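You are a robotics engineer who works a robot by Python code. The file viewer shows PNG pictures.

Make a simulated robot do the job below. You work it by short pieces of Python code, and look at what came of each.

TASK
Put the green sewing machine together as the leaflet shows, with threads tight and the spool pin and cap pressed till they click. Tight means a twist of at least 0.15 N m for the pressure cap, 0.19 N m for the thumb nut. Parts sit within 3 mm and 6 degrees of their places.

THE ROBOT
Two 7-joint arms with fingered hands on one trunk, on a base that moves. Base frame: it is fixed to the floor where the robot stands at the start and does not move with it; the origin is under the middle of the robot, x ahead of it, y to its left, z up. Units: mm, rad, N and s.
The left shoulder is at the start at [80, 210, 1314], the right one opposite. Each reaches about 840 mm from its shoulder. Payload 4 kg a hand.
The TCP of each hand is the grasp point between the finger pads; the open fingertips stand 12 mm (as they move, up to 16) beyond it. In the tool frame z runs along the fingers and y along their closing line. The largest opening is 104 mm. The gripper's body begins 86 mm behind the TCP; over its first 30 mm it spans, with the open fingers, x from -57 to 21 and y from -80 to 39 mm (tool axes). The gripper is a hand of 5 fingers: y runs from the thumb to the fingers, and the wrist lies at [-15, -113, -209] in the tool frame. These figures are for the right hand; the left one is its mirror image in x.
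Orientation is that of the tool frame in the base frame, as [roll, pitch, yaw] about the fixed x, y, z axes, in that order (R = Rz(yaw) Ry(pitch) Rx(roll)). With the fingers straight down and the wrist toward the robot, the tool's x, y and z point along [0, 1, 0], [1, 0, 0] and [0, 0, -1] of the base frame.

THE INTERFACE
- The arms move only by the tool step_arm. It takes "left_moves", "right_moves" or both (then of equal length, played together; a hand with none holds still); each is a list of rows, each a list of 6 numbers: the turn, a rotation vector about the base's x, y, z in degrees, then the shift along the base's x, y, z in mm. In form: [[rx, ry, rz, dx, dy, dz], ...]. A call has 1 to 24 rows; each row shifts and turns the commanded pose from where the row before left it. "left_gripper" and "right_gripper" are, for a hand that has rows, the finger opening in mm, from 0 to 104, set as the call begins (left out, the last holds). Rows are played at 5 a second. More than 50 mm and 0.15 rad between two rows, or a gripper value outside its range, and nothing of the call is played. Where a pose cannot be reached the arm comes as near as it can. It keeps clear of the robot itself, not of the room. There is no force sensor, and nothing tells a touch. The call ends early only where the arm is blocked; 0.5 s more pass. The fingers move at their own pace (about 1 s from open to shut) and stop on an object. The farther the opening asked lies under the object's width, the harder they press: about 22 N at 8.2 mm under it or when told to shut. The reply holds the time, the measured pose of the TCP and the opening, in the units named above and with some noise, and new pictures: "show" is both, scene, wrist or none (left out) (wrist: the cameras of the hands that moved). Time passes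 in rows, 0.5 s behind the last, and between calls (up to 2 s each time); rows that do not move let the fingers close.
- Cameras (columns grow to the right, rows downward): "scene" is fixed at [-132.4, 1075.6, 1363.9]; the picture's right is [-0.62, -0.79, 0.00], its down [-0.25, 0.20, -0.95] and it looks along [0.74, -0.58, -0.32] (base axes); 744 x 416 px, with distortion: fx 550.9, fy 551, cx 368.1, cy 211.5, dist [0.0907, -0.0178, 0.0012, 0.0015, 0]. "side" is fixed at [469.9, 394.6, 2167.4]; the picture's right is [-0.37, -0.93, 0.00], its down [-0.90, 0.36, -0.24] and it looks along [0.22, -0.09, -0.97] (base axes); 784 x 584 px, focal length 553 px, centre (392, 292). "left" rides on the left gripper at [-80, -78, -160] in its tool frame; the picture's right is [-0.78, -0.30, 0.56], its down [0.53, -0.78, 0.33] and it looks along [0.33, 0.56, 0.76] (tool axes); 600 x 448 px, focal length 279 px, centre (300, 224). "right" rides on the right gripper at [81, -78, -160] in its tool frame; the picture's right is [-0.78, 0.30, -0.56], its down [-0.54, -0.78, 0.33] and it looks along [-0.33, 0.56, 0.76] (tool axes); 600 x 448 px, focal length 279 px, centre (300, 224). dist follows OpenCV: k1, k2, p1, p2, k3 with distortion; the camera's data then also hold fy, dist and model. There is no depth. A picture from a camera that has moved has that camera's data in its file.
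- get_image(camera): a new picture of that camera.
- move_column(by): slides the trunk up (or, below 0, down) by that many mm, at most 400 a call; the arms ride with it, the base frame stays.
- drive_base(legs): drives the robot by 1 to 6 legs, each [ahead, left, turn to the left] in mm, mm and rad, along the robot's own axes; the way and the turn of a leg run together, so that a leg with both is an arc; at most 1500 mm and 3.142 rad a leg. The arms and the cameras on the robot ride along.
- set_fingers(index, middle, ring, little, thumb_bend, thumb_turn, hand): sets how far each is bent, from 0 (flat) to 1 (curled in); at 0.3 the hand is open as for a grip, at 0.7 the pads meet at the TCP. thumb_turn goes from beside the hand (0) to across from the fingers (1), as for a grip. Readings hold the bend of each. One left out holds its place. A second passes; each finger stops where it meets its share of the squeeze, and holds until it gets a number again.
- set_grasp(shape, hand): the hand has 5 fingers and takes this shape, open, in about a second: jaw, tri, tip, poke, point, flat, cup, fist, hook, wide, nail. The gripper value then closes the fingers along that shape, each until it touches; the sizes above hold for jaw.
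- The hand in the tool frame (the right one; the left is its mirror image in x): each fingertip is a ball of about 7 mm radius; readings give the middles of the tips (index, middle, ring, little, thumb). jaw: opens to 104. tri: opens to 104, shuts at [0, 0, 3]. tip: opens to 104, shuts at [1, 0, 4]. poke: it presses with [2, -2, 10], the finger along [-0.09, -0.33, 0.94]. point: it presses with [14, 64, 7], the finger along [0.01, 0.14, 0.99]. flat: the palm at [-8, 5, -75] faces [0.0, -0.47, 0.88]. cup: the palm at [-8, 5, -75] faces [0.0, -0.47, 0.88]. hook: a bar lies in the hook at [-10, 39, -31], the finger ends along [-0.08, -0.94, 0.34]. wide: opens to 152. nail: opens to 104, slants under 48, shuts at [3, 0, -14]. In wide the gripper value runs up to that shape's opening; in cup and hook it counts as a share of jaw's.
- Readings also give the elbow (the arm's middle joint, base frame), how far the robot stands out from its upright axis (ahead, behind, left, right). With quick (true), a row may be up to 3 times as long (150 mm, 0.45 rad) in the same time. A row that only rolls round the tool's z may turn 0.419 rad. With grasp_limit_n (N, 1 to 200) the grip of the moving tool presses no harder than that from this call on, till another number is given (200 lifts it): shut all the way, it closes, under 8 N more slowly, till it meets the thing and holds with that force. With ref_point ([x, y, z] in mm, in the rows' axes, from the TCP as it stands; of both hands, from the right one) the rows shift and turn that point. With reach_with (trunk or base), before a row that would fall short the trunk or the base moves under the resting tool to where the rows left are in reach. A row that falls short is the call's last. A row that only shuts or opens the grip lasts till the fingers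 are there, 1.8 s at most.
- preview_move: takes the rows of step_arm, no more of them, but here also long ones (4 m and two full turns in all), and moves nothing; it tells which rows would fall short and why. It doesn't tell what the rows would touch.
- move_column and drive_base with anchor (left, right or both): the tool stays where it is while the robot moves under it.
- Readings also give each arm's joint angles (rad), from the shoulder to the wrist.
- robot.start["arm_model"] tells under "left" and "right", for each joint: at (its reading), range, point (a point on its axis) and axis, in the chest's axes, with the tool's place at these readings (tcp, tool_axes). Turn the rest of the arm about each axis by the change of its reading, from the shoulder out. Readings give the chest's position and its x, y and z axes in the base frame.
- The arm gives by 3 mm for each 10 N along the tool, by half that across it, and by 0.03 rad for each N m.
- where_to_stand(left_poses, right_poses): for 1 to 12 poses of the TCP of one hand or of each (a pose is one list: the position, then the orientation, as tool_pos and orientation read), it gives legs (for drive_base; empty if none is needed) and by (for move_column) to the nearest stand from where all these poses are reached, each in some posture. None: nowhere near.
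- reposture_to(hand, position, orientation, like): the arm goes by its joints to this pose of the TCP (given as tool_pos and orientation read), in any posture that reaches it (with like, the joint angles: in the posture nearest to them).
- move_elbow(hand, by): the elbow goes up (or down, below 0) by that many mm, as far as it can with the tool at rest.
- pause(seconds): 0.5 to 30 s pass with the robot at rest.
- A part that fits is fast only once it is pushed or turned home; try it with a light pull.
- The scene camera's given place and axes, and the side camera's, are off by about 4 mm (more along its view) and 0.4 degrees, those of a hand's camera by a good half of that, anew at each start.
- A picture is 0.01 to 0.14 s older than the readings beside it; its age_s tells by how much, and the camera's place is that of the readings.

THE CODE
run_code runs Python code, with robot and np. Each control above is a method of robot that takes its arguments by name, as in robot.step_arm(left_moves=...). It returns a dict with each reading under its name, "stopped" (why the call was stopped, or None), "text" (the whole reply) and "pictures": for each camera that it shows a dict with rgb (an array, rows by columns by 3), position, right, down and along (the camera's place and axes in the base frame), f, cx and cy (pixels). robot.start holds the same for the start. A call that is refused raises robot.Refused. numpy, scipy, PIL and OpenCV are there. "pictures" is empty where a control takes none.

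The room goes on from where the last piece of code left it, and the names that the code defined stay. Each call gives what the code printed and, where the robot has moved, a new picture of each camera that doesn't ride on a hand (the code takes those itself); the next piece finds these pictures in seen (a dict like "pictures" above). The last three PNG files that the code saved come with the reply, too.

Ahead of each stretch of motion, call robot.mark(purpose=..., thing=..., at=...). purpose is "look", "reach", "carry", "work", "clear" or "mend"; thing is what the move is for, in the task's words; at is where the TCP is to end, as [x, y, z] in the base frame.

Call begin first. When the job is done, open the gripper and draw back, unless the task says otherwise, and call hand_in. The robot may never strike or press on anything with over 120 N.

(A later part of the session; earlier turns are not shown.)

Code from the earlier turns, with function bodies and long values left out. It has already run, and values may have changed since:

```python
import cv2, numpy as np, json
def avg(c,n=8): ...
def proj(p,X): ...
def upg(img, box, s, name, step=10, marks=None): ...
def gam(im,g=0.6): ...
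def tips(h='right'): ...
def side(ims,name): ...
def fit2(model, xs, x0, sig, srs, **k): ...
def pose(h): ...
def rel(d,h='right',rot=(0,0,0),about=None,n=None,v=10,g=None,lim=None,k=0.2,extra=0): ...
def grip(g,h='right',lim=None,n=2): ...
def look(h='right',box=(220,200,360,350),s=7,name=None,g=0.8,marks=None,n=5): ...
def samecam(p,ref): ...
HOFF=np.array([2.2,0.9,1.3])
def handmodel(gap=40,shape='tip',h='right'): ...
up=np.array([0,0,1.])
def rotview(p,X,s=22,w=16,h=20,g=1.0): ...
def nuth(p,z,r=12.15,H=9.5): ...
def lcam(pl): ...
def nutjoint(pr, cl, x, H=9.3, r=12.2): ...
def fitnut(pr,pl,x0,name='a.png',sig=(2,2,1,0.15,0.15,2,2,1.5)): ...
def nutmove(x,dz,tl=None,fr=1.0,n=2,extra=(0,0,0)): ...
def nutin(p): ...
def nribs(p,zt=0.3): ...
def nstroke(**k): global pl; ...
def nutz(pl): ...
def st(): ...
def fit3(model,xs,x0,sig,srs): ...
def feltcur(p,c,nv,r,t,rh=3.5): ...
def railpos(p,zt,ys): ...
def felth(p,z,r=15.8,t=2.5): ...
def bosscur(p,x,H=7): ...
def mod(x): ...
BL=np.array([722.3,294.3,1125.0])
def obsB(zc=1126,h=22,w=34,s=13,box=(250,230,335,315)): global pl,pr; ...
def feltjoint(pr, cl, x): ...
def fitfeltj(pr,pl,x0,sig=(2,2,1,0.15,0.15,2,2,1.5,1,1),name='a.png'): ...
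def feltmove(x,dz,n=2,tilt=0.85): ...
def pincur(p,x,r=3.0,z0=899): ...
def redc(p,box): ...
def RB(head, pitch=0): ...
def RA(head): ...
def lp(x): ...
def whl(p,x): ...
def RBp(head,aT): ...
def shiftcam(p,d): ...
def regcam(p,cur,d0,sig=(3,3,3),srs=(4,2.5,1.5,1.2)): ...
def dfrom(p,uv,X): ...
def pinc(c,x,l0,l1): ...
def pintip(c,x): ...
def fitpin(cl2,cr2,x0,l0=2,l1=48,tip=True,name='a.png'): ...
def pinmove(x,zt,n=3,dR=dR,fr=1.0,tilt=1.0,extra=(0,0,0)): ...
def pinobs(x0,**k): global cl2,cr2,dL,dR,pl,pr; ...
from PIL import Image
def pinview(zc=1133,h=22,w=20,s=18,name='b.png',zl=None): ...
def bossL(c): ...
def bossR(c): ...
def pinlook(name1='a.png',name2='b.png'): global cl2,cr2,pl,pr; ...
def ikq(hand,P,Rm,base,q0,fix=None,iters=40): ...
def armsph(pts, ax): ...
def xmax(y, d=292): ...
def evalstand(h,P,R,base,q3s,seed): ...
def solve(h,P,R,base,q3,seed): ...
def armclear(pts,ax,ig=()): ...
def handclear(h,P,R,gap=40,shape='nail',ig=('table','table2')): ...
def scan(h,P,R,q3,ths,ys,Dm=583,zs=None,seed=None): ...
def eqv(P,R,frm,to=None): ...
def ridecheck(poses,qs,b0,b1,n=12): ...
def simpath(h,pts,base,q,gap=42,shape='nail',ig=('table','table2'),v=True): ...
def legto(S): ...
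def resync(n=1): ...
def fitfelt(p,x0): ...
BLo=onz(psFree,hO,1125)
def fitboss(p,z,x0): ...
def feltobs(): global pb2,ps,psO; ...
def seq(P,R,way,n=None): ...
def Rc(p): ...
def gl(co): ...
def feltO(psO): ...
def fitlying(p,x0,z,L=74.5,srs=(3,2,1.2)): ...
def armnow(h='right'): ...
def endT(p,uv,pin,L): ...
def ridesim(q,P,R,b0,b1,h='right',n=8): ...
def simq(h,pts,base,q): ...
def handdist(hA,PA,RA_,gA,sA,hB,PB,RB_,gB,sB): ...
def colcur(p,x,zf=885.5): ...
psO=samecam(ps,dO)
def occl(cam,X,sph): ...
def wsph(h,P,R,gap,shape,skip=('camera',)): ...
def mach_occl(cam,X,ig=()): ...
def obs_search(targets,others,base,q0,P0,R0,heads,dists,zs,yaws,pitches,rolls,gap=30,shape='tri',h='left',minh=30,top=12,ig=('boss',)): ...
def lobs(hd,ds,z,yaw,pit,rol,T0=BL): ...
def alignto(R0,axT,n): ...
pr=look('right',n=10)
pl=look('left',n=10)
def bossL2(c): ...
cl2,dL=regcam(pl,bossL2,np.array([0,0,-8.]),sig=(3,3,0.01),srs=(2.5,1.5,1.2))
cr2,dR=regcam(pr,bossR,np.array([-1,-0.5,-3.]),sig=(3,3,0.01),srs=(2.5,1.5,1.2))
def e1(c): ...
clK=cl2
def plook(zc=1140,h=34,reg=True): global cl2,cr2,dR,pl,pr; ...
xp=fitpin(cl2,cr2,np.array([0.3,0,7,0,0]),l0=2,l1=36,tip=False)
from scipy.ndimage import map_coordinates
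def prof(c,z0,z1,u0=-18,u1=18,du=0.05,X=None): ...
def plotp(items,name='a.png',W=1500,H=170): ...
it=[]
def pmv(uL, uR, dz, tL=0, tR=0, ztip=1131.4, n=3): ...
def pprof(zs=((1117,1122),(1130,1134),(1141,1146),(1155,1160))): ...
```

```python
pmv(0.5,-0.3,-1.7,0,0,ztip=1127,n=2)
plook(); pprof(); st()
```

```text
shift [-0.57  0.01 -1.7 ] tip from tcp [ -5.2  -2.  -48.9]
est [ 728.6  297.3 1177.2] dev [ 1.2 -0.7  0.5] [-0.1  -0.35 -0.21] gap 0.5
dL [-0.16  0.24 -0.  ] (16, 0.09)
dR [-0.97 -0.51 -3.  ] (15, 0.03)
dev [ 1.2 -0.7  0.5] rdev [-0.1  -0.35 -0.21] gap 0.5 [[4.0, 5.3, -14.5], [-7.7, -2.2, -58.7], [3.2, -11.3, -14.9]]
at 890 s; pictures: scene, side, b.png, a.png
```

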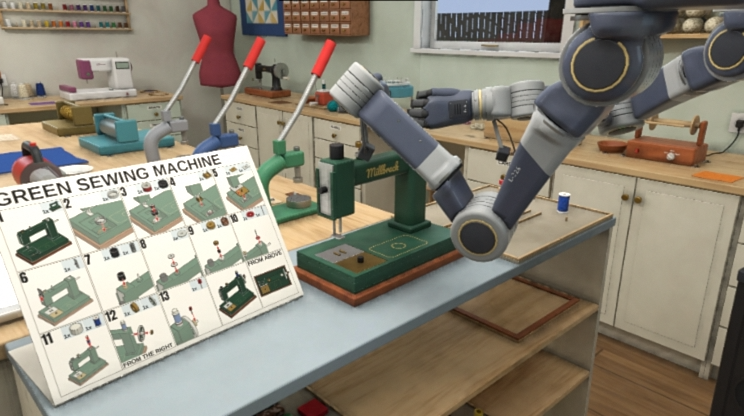

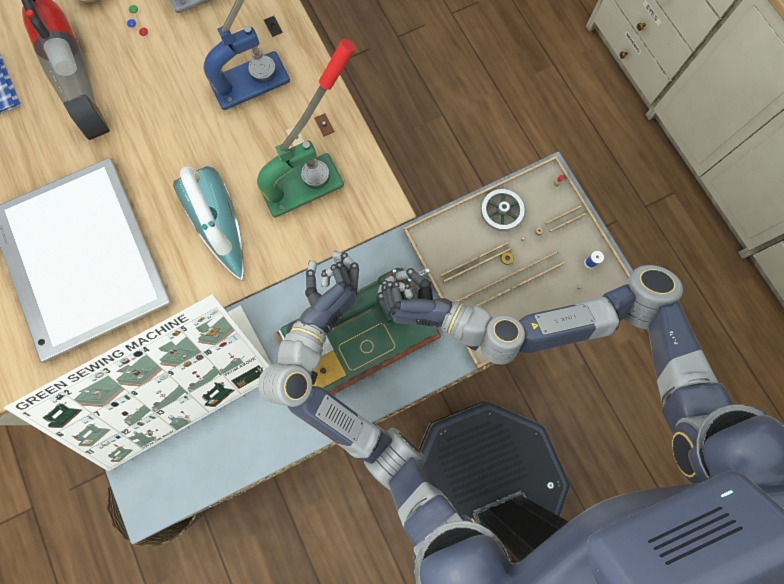

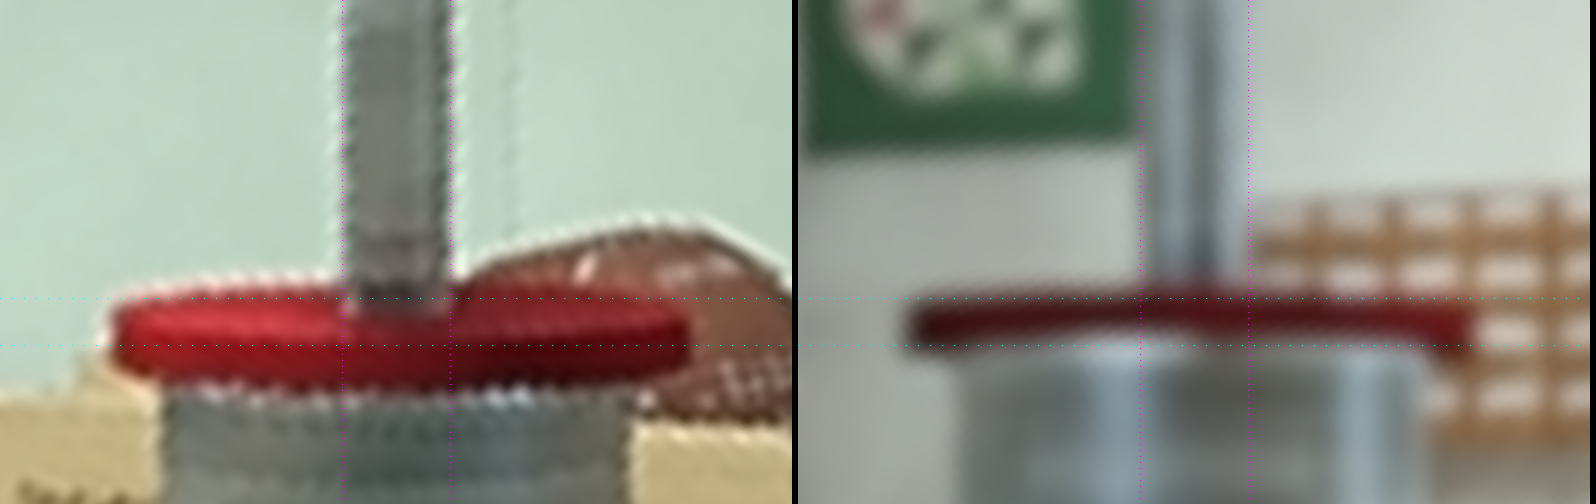

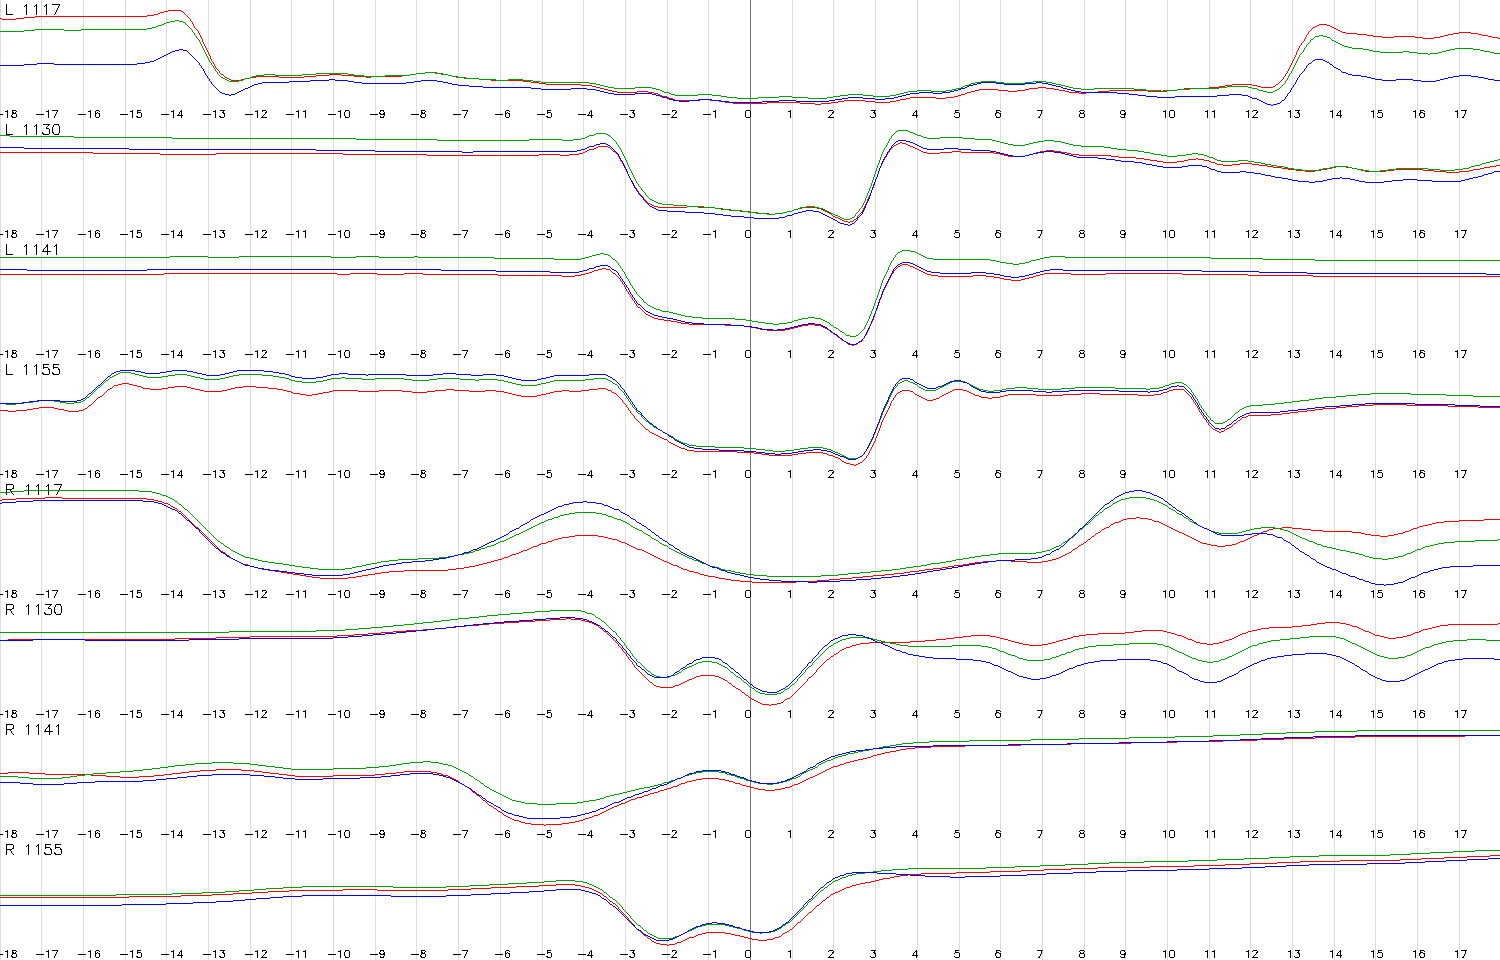

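```python
pinview(zc=1160,h=52,w=26,s=10,name='a.png')
side([upg(gam(pl['rgb'],0.7),(170,70,330,180),6,None),upg(gam(pr['rgb'],0.7),(220,220,360,330),6,None)],'b.png')
plA,prA=pl,pr
```

```text
at 890 s; pictures: a.png, b.png
```

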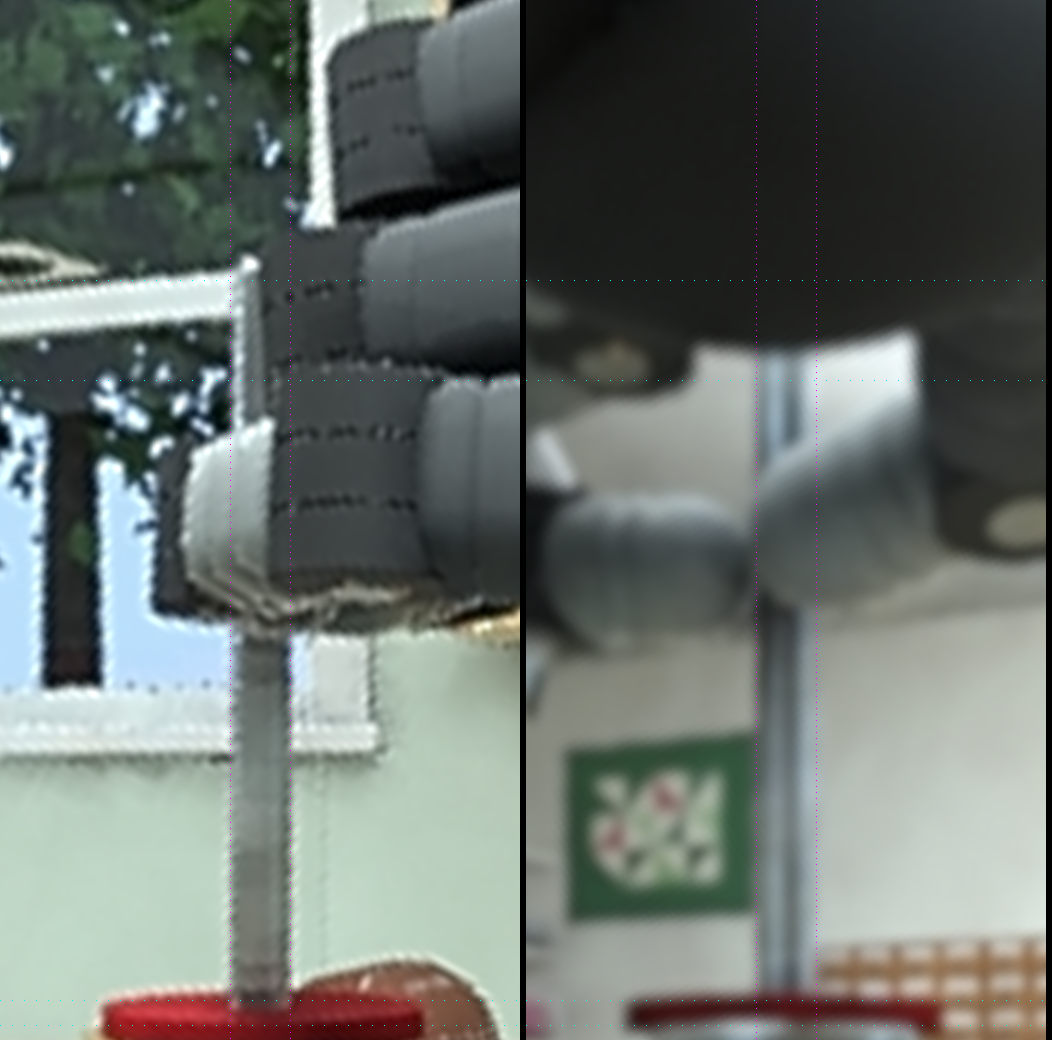

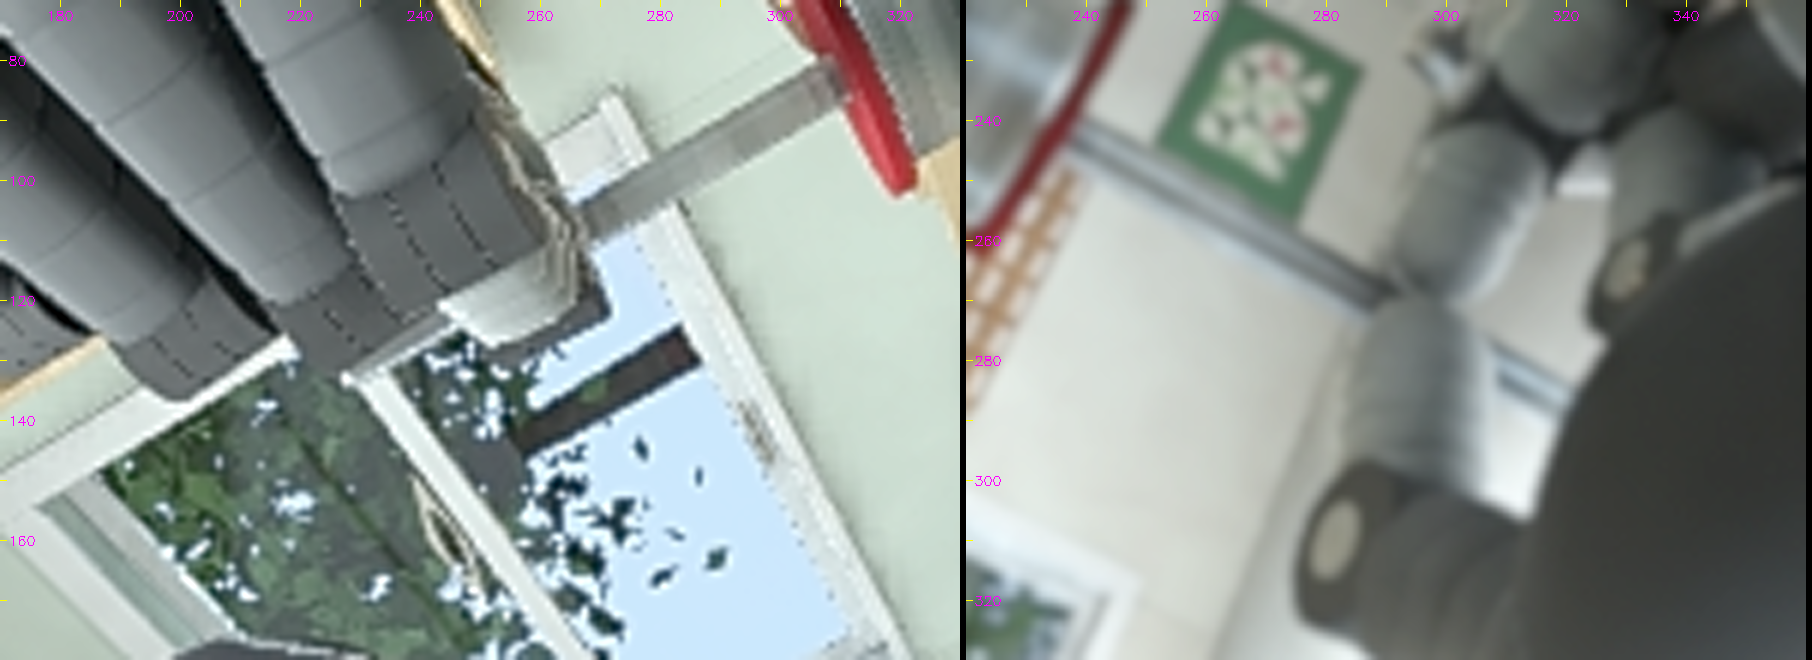

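```python
def ltop(hist,name='a.png'):
    ims=[]
    for c in hist[-4:]:
        im=rotview(c,np.r_[BL[:2],1178],s=14,w=13,h=26).copy()
        for z in (1200,1190,1180,1170,1160):
            r=int((1178+1.3*26-z)*14)
            if 0<=r<im.shape[0]: im[r,::8]=(0,255,255)
        for xx in (13*14-42,13*14+42): im[::6,xx]=(255,0,255)
        ims.append(im)
    side(ims,name)
histL=[cl2]
rel((0,0,-1.5),n=2,k=0)
plook(); histL.append(cl2); ltop(histL)
```

```text
est [ 728.6  297.3 1175.7] dev [-0.6 -1.5  1. ] [-0.12 -0.37 -0.2 ] gap 0.4
dL [-0.2   0.17 -0.  ] (16, 0.12)
dR [-1.38 -0.81 -3.  ] (14, 0.04)
at 891 s; pictures: scene, side, b.png, a.png
```

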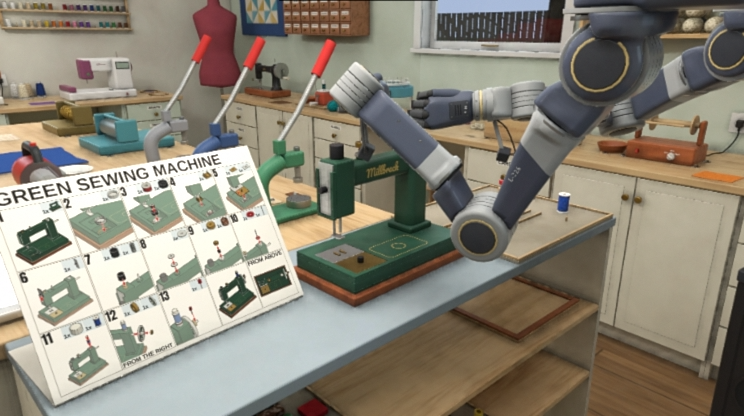

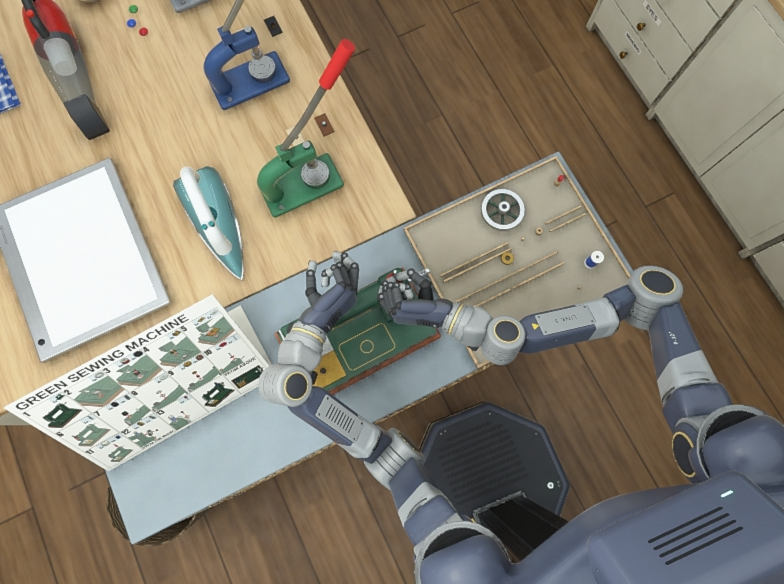

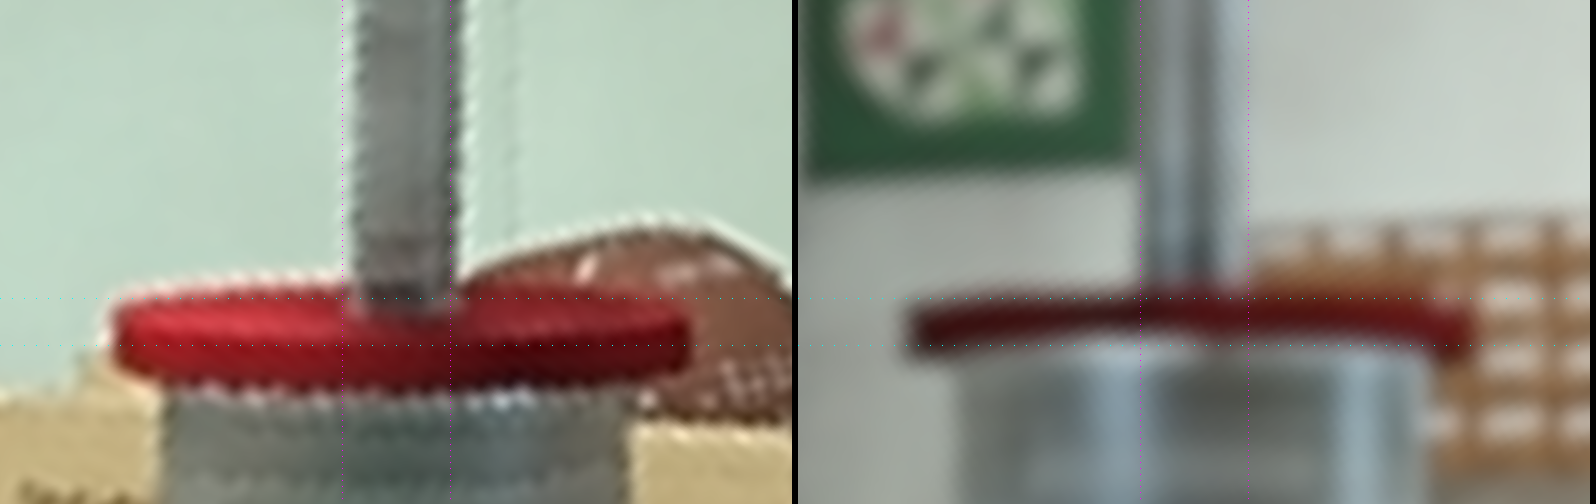

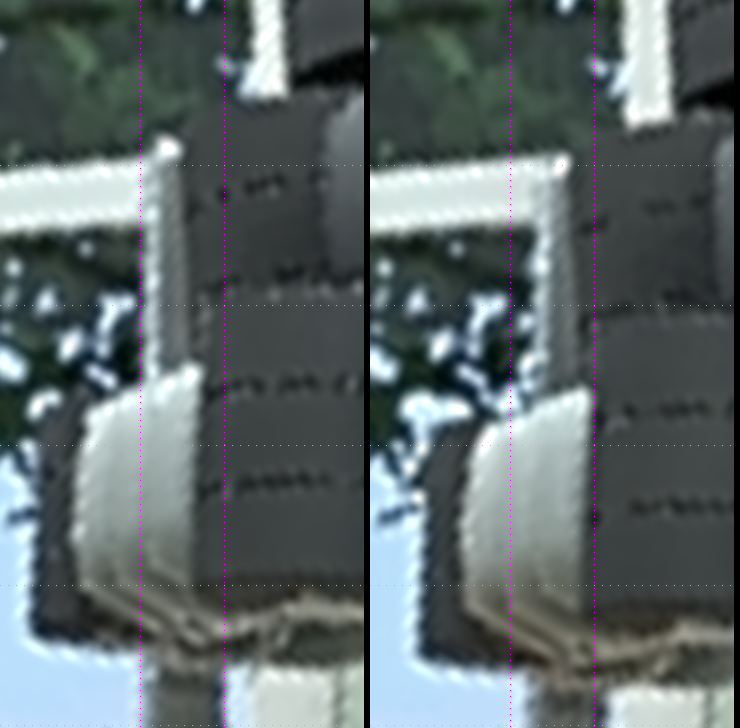

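```python
pmv(-0.8,0,-1.7,ztip=1124,n=2)
plook(); histL.append(cl2); ltop(histL)
```

```text
shift [ 0.69  0.41 -1.7 ] tip from tcp [ -4.9  -2.2 -48.7]
est [ 729.3  297.8 1174. ] dev [ 0.2 -0.3 -0. ] [-0.1  -0.34 -0.21] gap 0.5
dL [-0.22  0.31  0.  ] (16, 0.11)
dR [-0.26 -0.51 -3.  ] (14, 0.04)
at 892 s; pictures: scene, side, b.png, a.png
```

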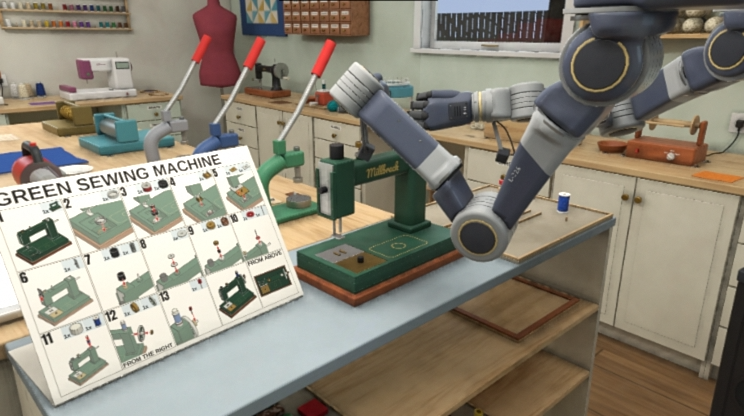

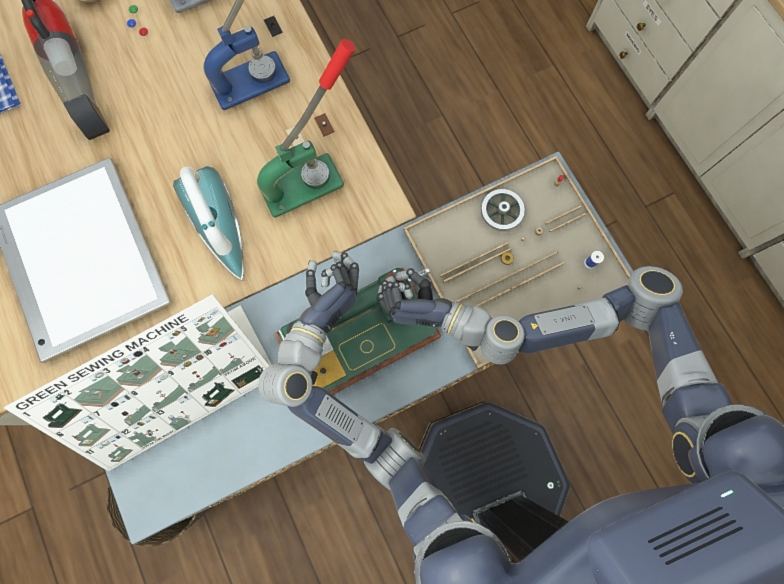

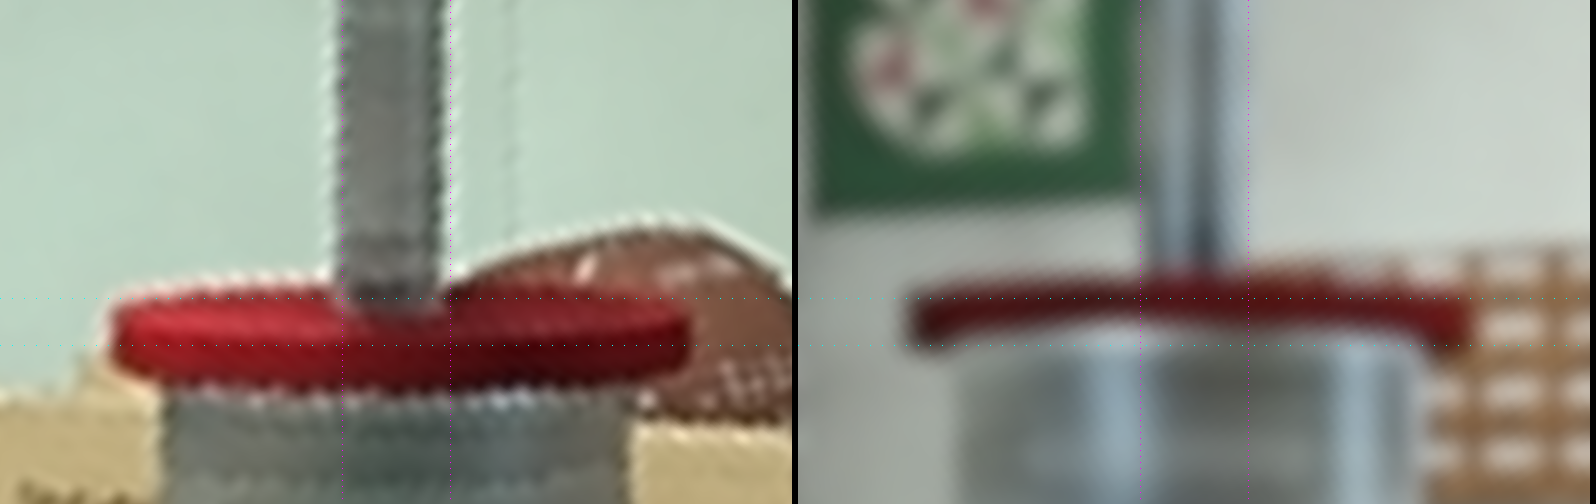

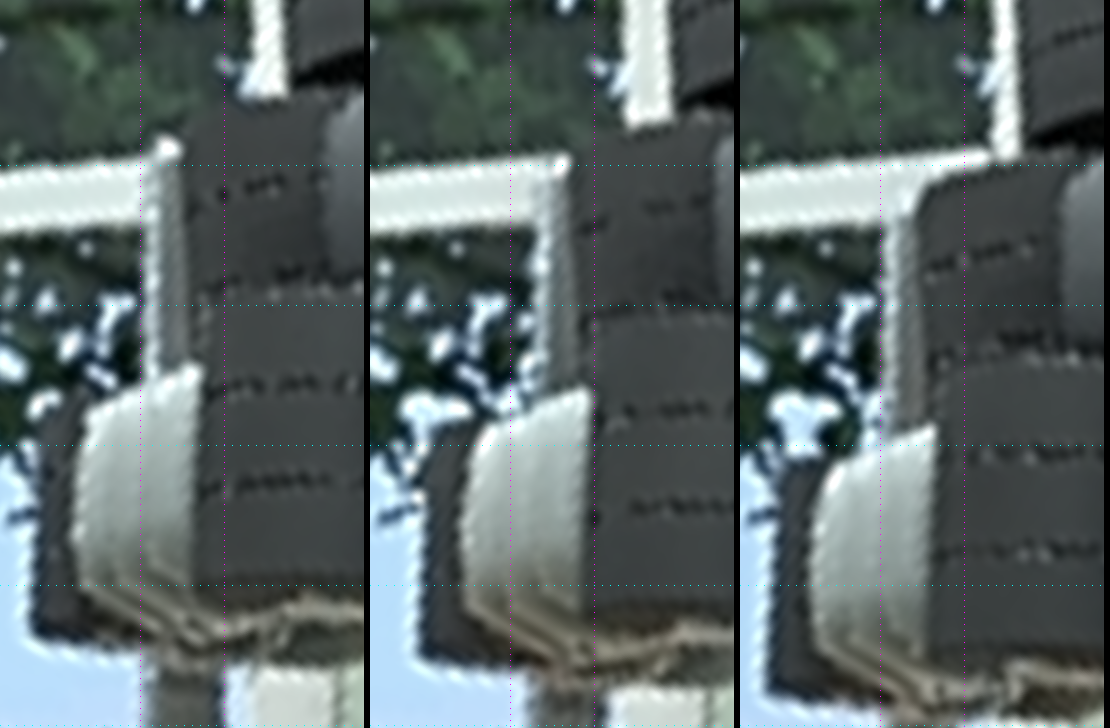

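```python
pmv(0.3,0,-3.0,ztip=1121,n=3)
plook(); histL.append(cl2); ltop(histL)
```

```text
shift [-0.26 -0.15 -3.  ] tip from tcp [ -6.7  -2.9 -50. ]
est [ 729.   297.6 1171. ] dev [-0.2  0.2 -1.2] [-0.09 -0.36 -0.17] gap 0.5
dL [-0.22  0.32  0.  ] (16, 0.1)
dR [ 1.36  1.3  -3.  ] (16, 0.09)
at 893 s; pictures: scene, side, b.png, a.png
```

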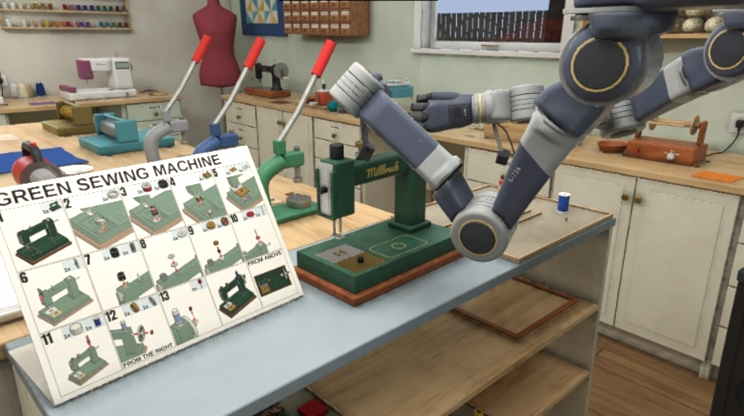

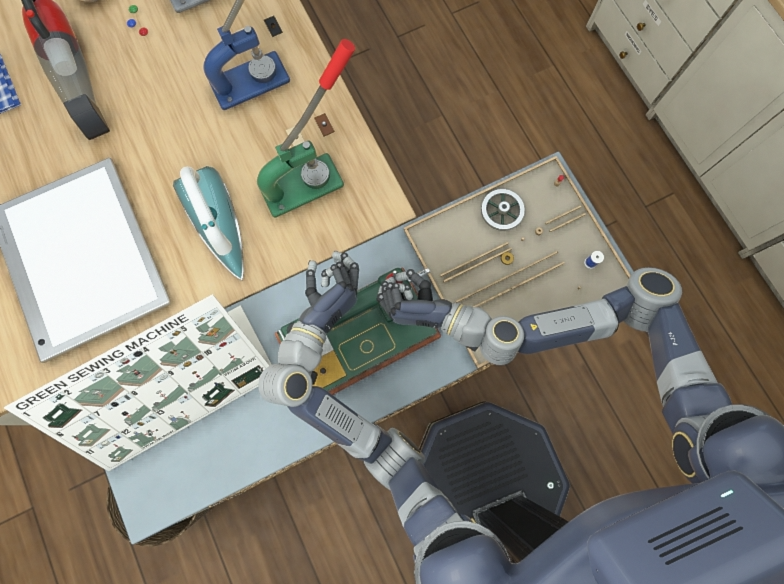

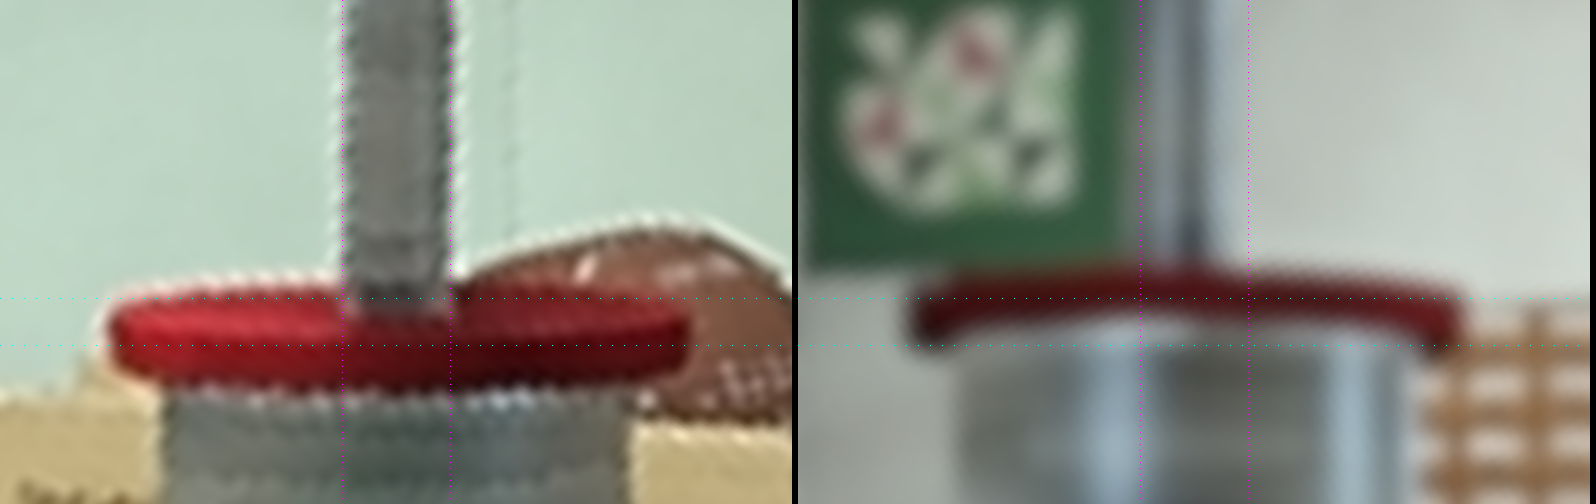

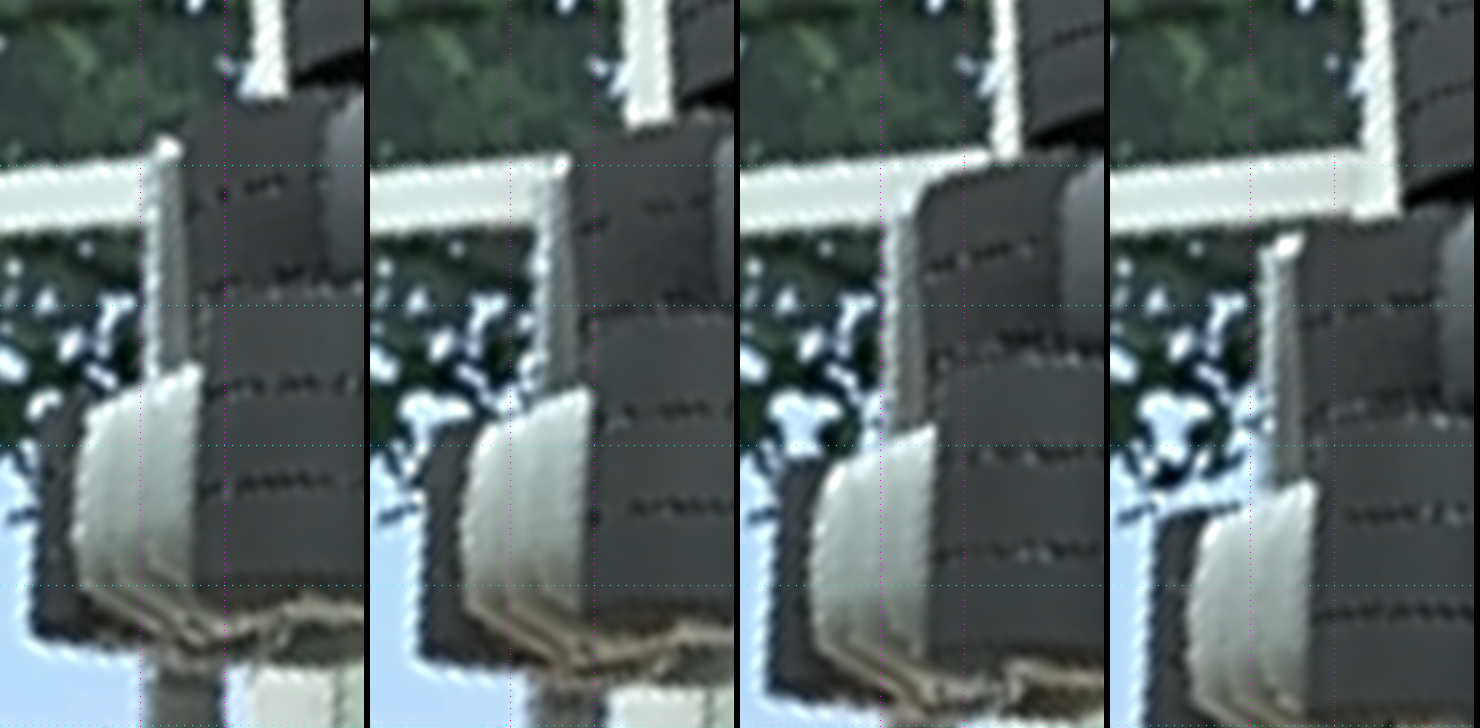

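```python
robot.mark(purpose='reach',thing='spool pin top',at=[729,282,1207])
grip(18,n=3)
plook(); pinview(zc=1160,h=52,w=34,s=10,name='a.png'); print(tips('right'))
```

```text
gap 18.7 tips [2.4, 16.2, -14.0] [3.6, -17.3, -15.7] dev [-0.2  0.2 -1.2]
dL [-0.19  0.24 -0.  ] (16, 0.14)
dR [ 1.35  1.21 -3.  ] (16, 0.04)
[[  2.4  16.2 -14. ]
 [ -8.4  -3.3 -47.1]
 [-25.3  -6.8 -55.5]
 [-35.5  -7.5 -61.6]
 [  3.6 -17.3 -15.7]]
at 895 s; pictures: scene, side, b.png, a.png
```

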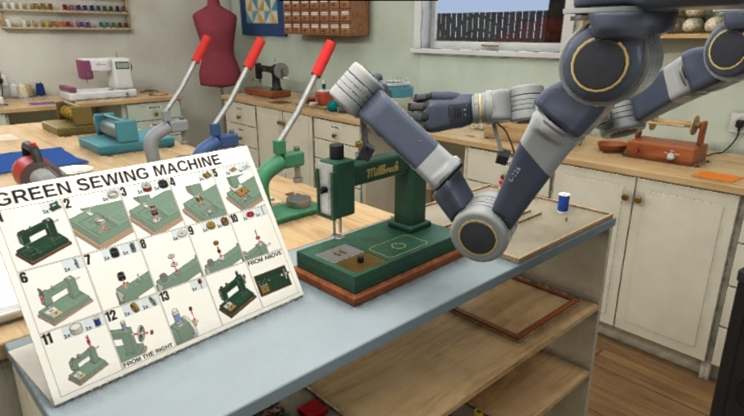

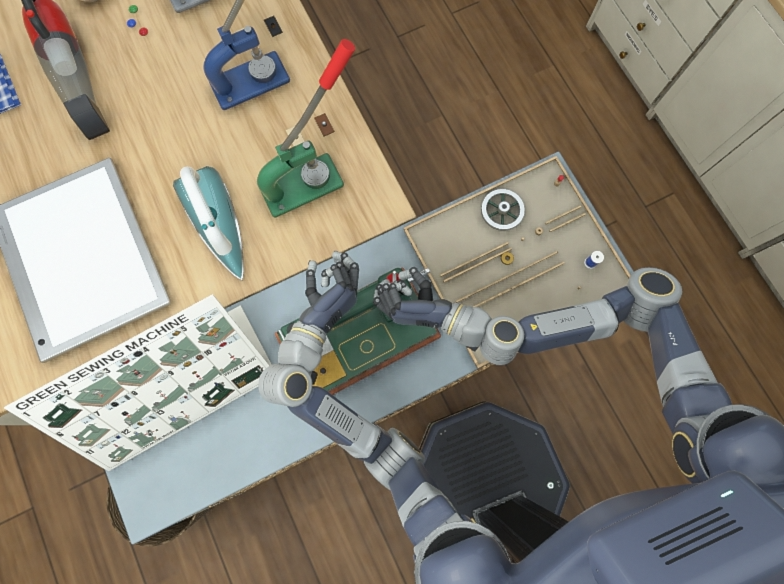

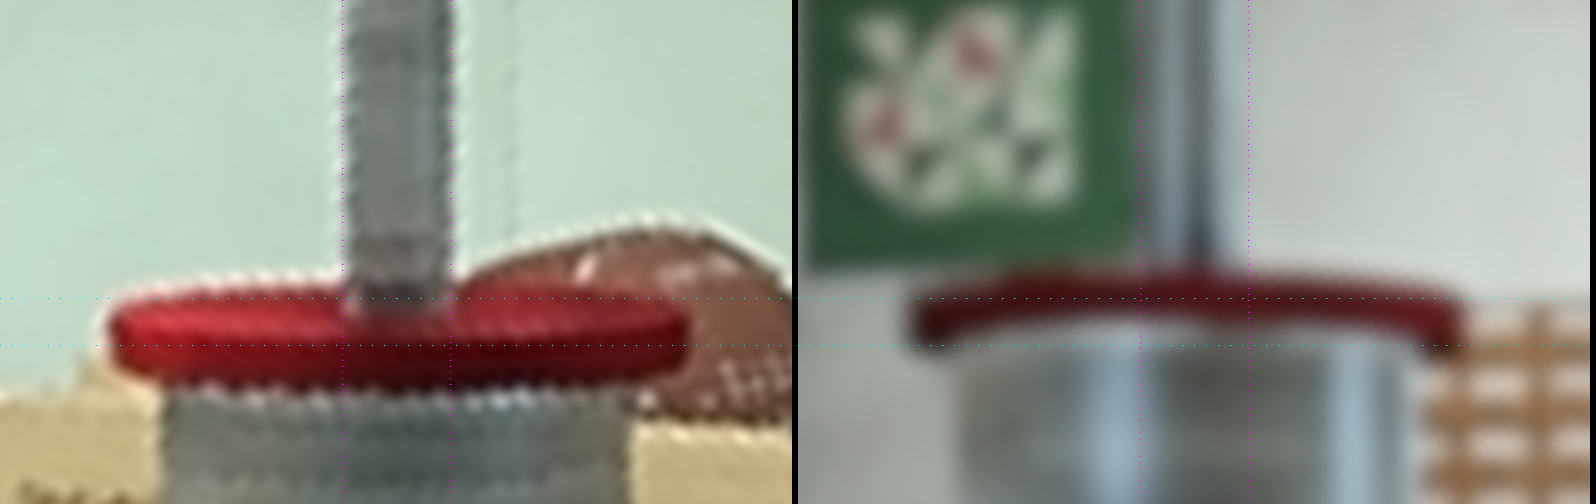

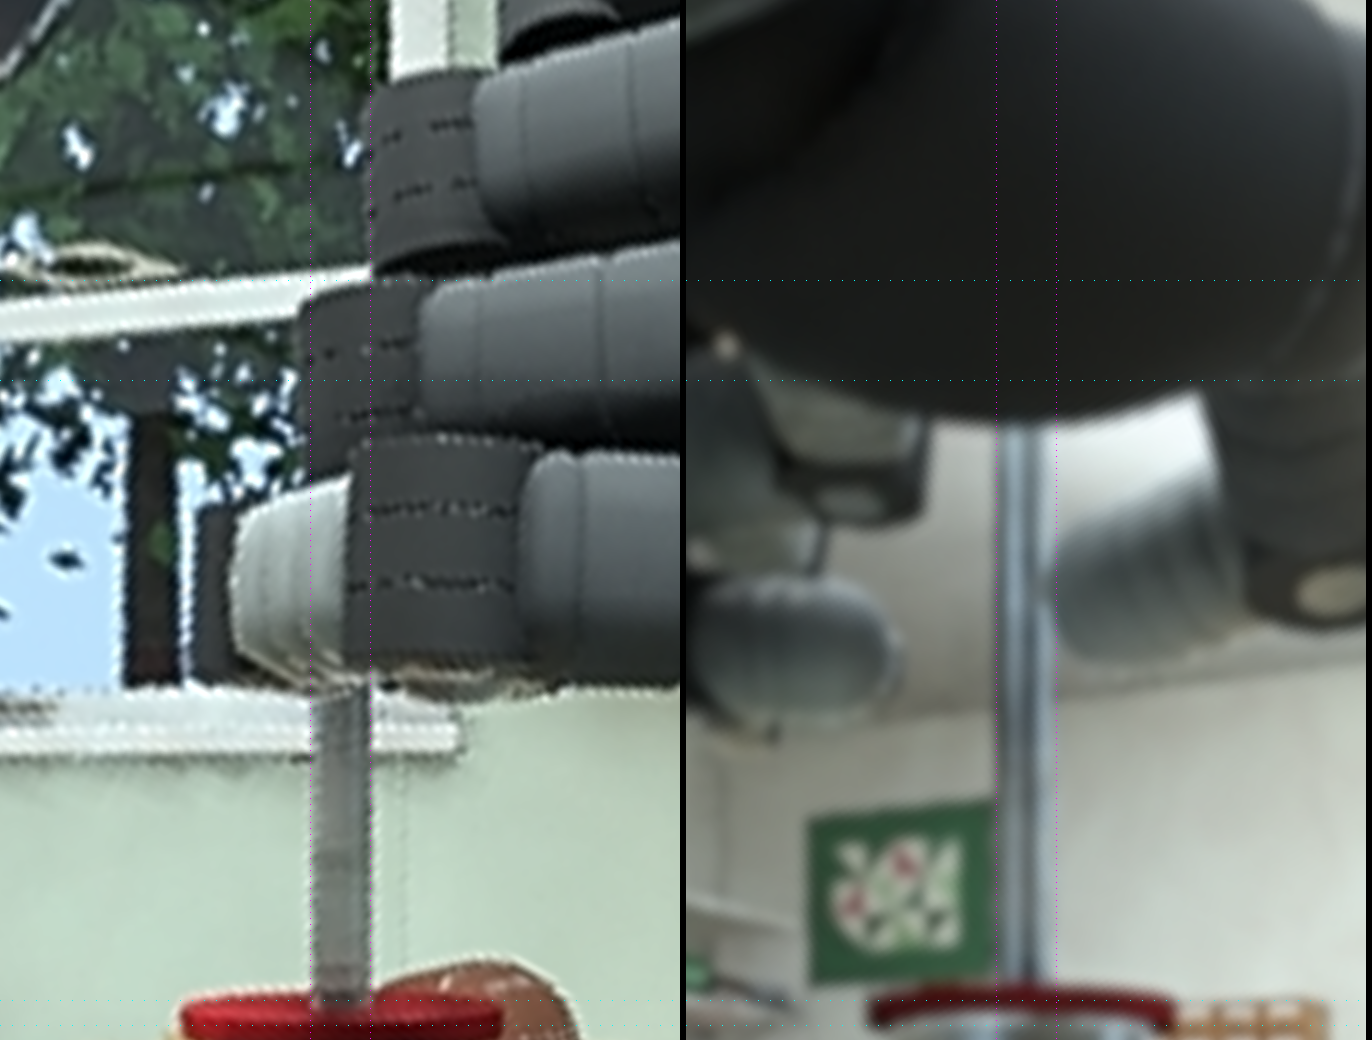

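```python
print(HOFF)
hm=handmodel(18,'nail')
for k,v in hm.items():
    if k in('index','thumb'): print(k,v.round(1))
P_,R_=pose('right'); print(P_,R_)
# index ball in both registered views
Bi=P_+R_@tips('right')[0]+np.array([0,0,-3.]); Bt=P_+R_@tips('right')[4]+np.array([0,0,-3.]); print(Bi,Bt,dR)
side([upg(gam(pl['rgb'],0.7),(190,40,310,150),7,None,marks=proj(cl2,np.array([Bi,Bt]))),upg(gam(pr['rgb'],0.7),(250,200,360,330),7,None,marks=proj(pr,np.array([Bi+3*up,Bt+3*up])))],'b.png')
so=avg('side',8); print(proj(psO,np.array([Bi,Bt,np.r_[BLo[:2],1194]])))
upg(gam(so['rgb'],0.7),(365,255,445,325),12,'a.png',marks=proj(psO,np.array([Bi,Bt,np.r_[BLo[:2],1194]])));
```

```text
[2.2 0.9 1.3]
index [[ 15.2  26.9 -66.7  11.5]
 [ 14.   30.7 -60.2  11.1]
 [ 12.7  34.6 -53.7  10.8]
 [ 11.4  38.4 -47.2  10.4]
 [ 10.2  42.2 -40.7  10. ]
 [ 10.2  42.2 -40.7  10. ]
 [  8.9  38.9 -34.4   9.5]
 [  7.5  35.5 -28.    9. ]
 [  6.2  32.2 -21.7   8.5]
 [  6.2  32.2 -21.7   8.5]
 [  5.5  27.2 -18.7   8.2]
 [  4.9  22.2 -15.7   7.8]
 [  4.2  17.2 -12.7   7.5]]
thumb [[ 10.2 -41.1 -93.7  19. ]
 [  9.2 -42.1 -82.   17.7]
 [  8.2 -43.  -70.4  16.3]
 [  7.2 -44.  -58.7  15. ]
 [  7.2 -44.  -58.7  12. ]
 [  6.7 -41.1 -50.2  11.5]
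 [  6.2 -38.2 -41.7  11. ]
 [  5.7 -35.3 -33.2  10.5]
 [  5.2 -32.4 -24.7  10. ]
 [  5.2 -32.4 -24.7  10. ]
 [  4.5 -26.7 -21.2   9.5]
 [  3.9 -21.1 -17.7   9. ]
 [  3.2 -15.4 -14.2   8.5]]
[ 729.01   297.601 1171.049] [[-0.121 -0.089  0.989]
 [-0.029  0.996  0.086]
 [-0.992 -0.018 -0.123]]
[ 713.441  312.464 1167.097] [ 714.585  278.921 1166.736] [ 1.349  1.214 -3.   ]
[[387.12  283.707]
 [403.65  276.822]
 [394.244 271.819]]
at 895 s; pictures: b.png, a.png
```

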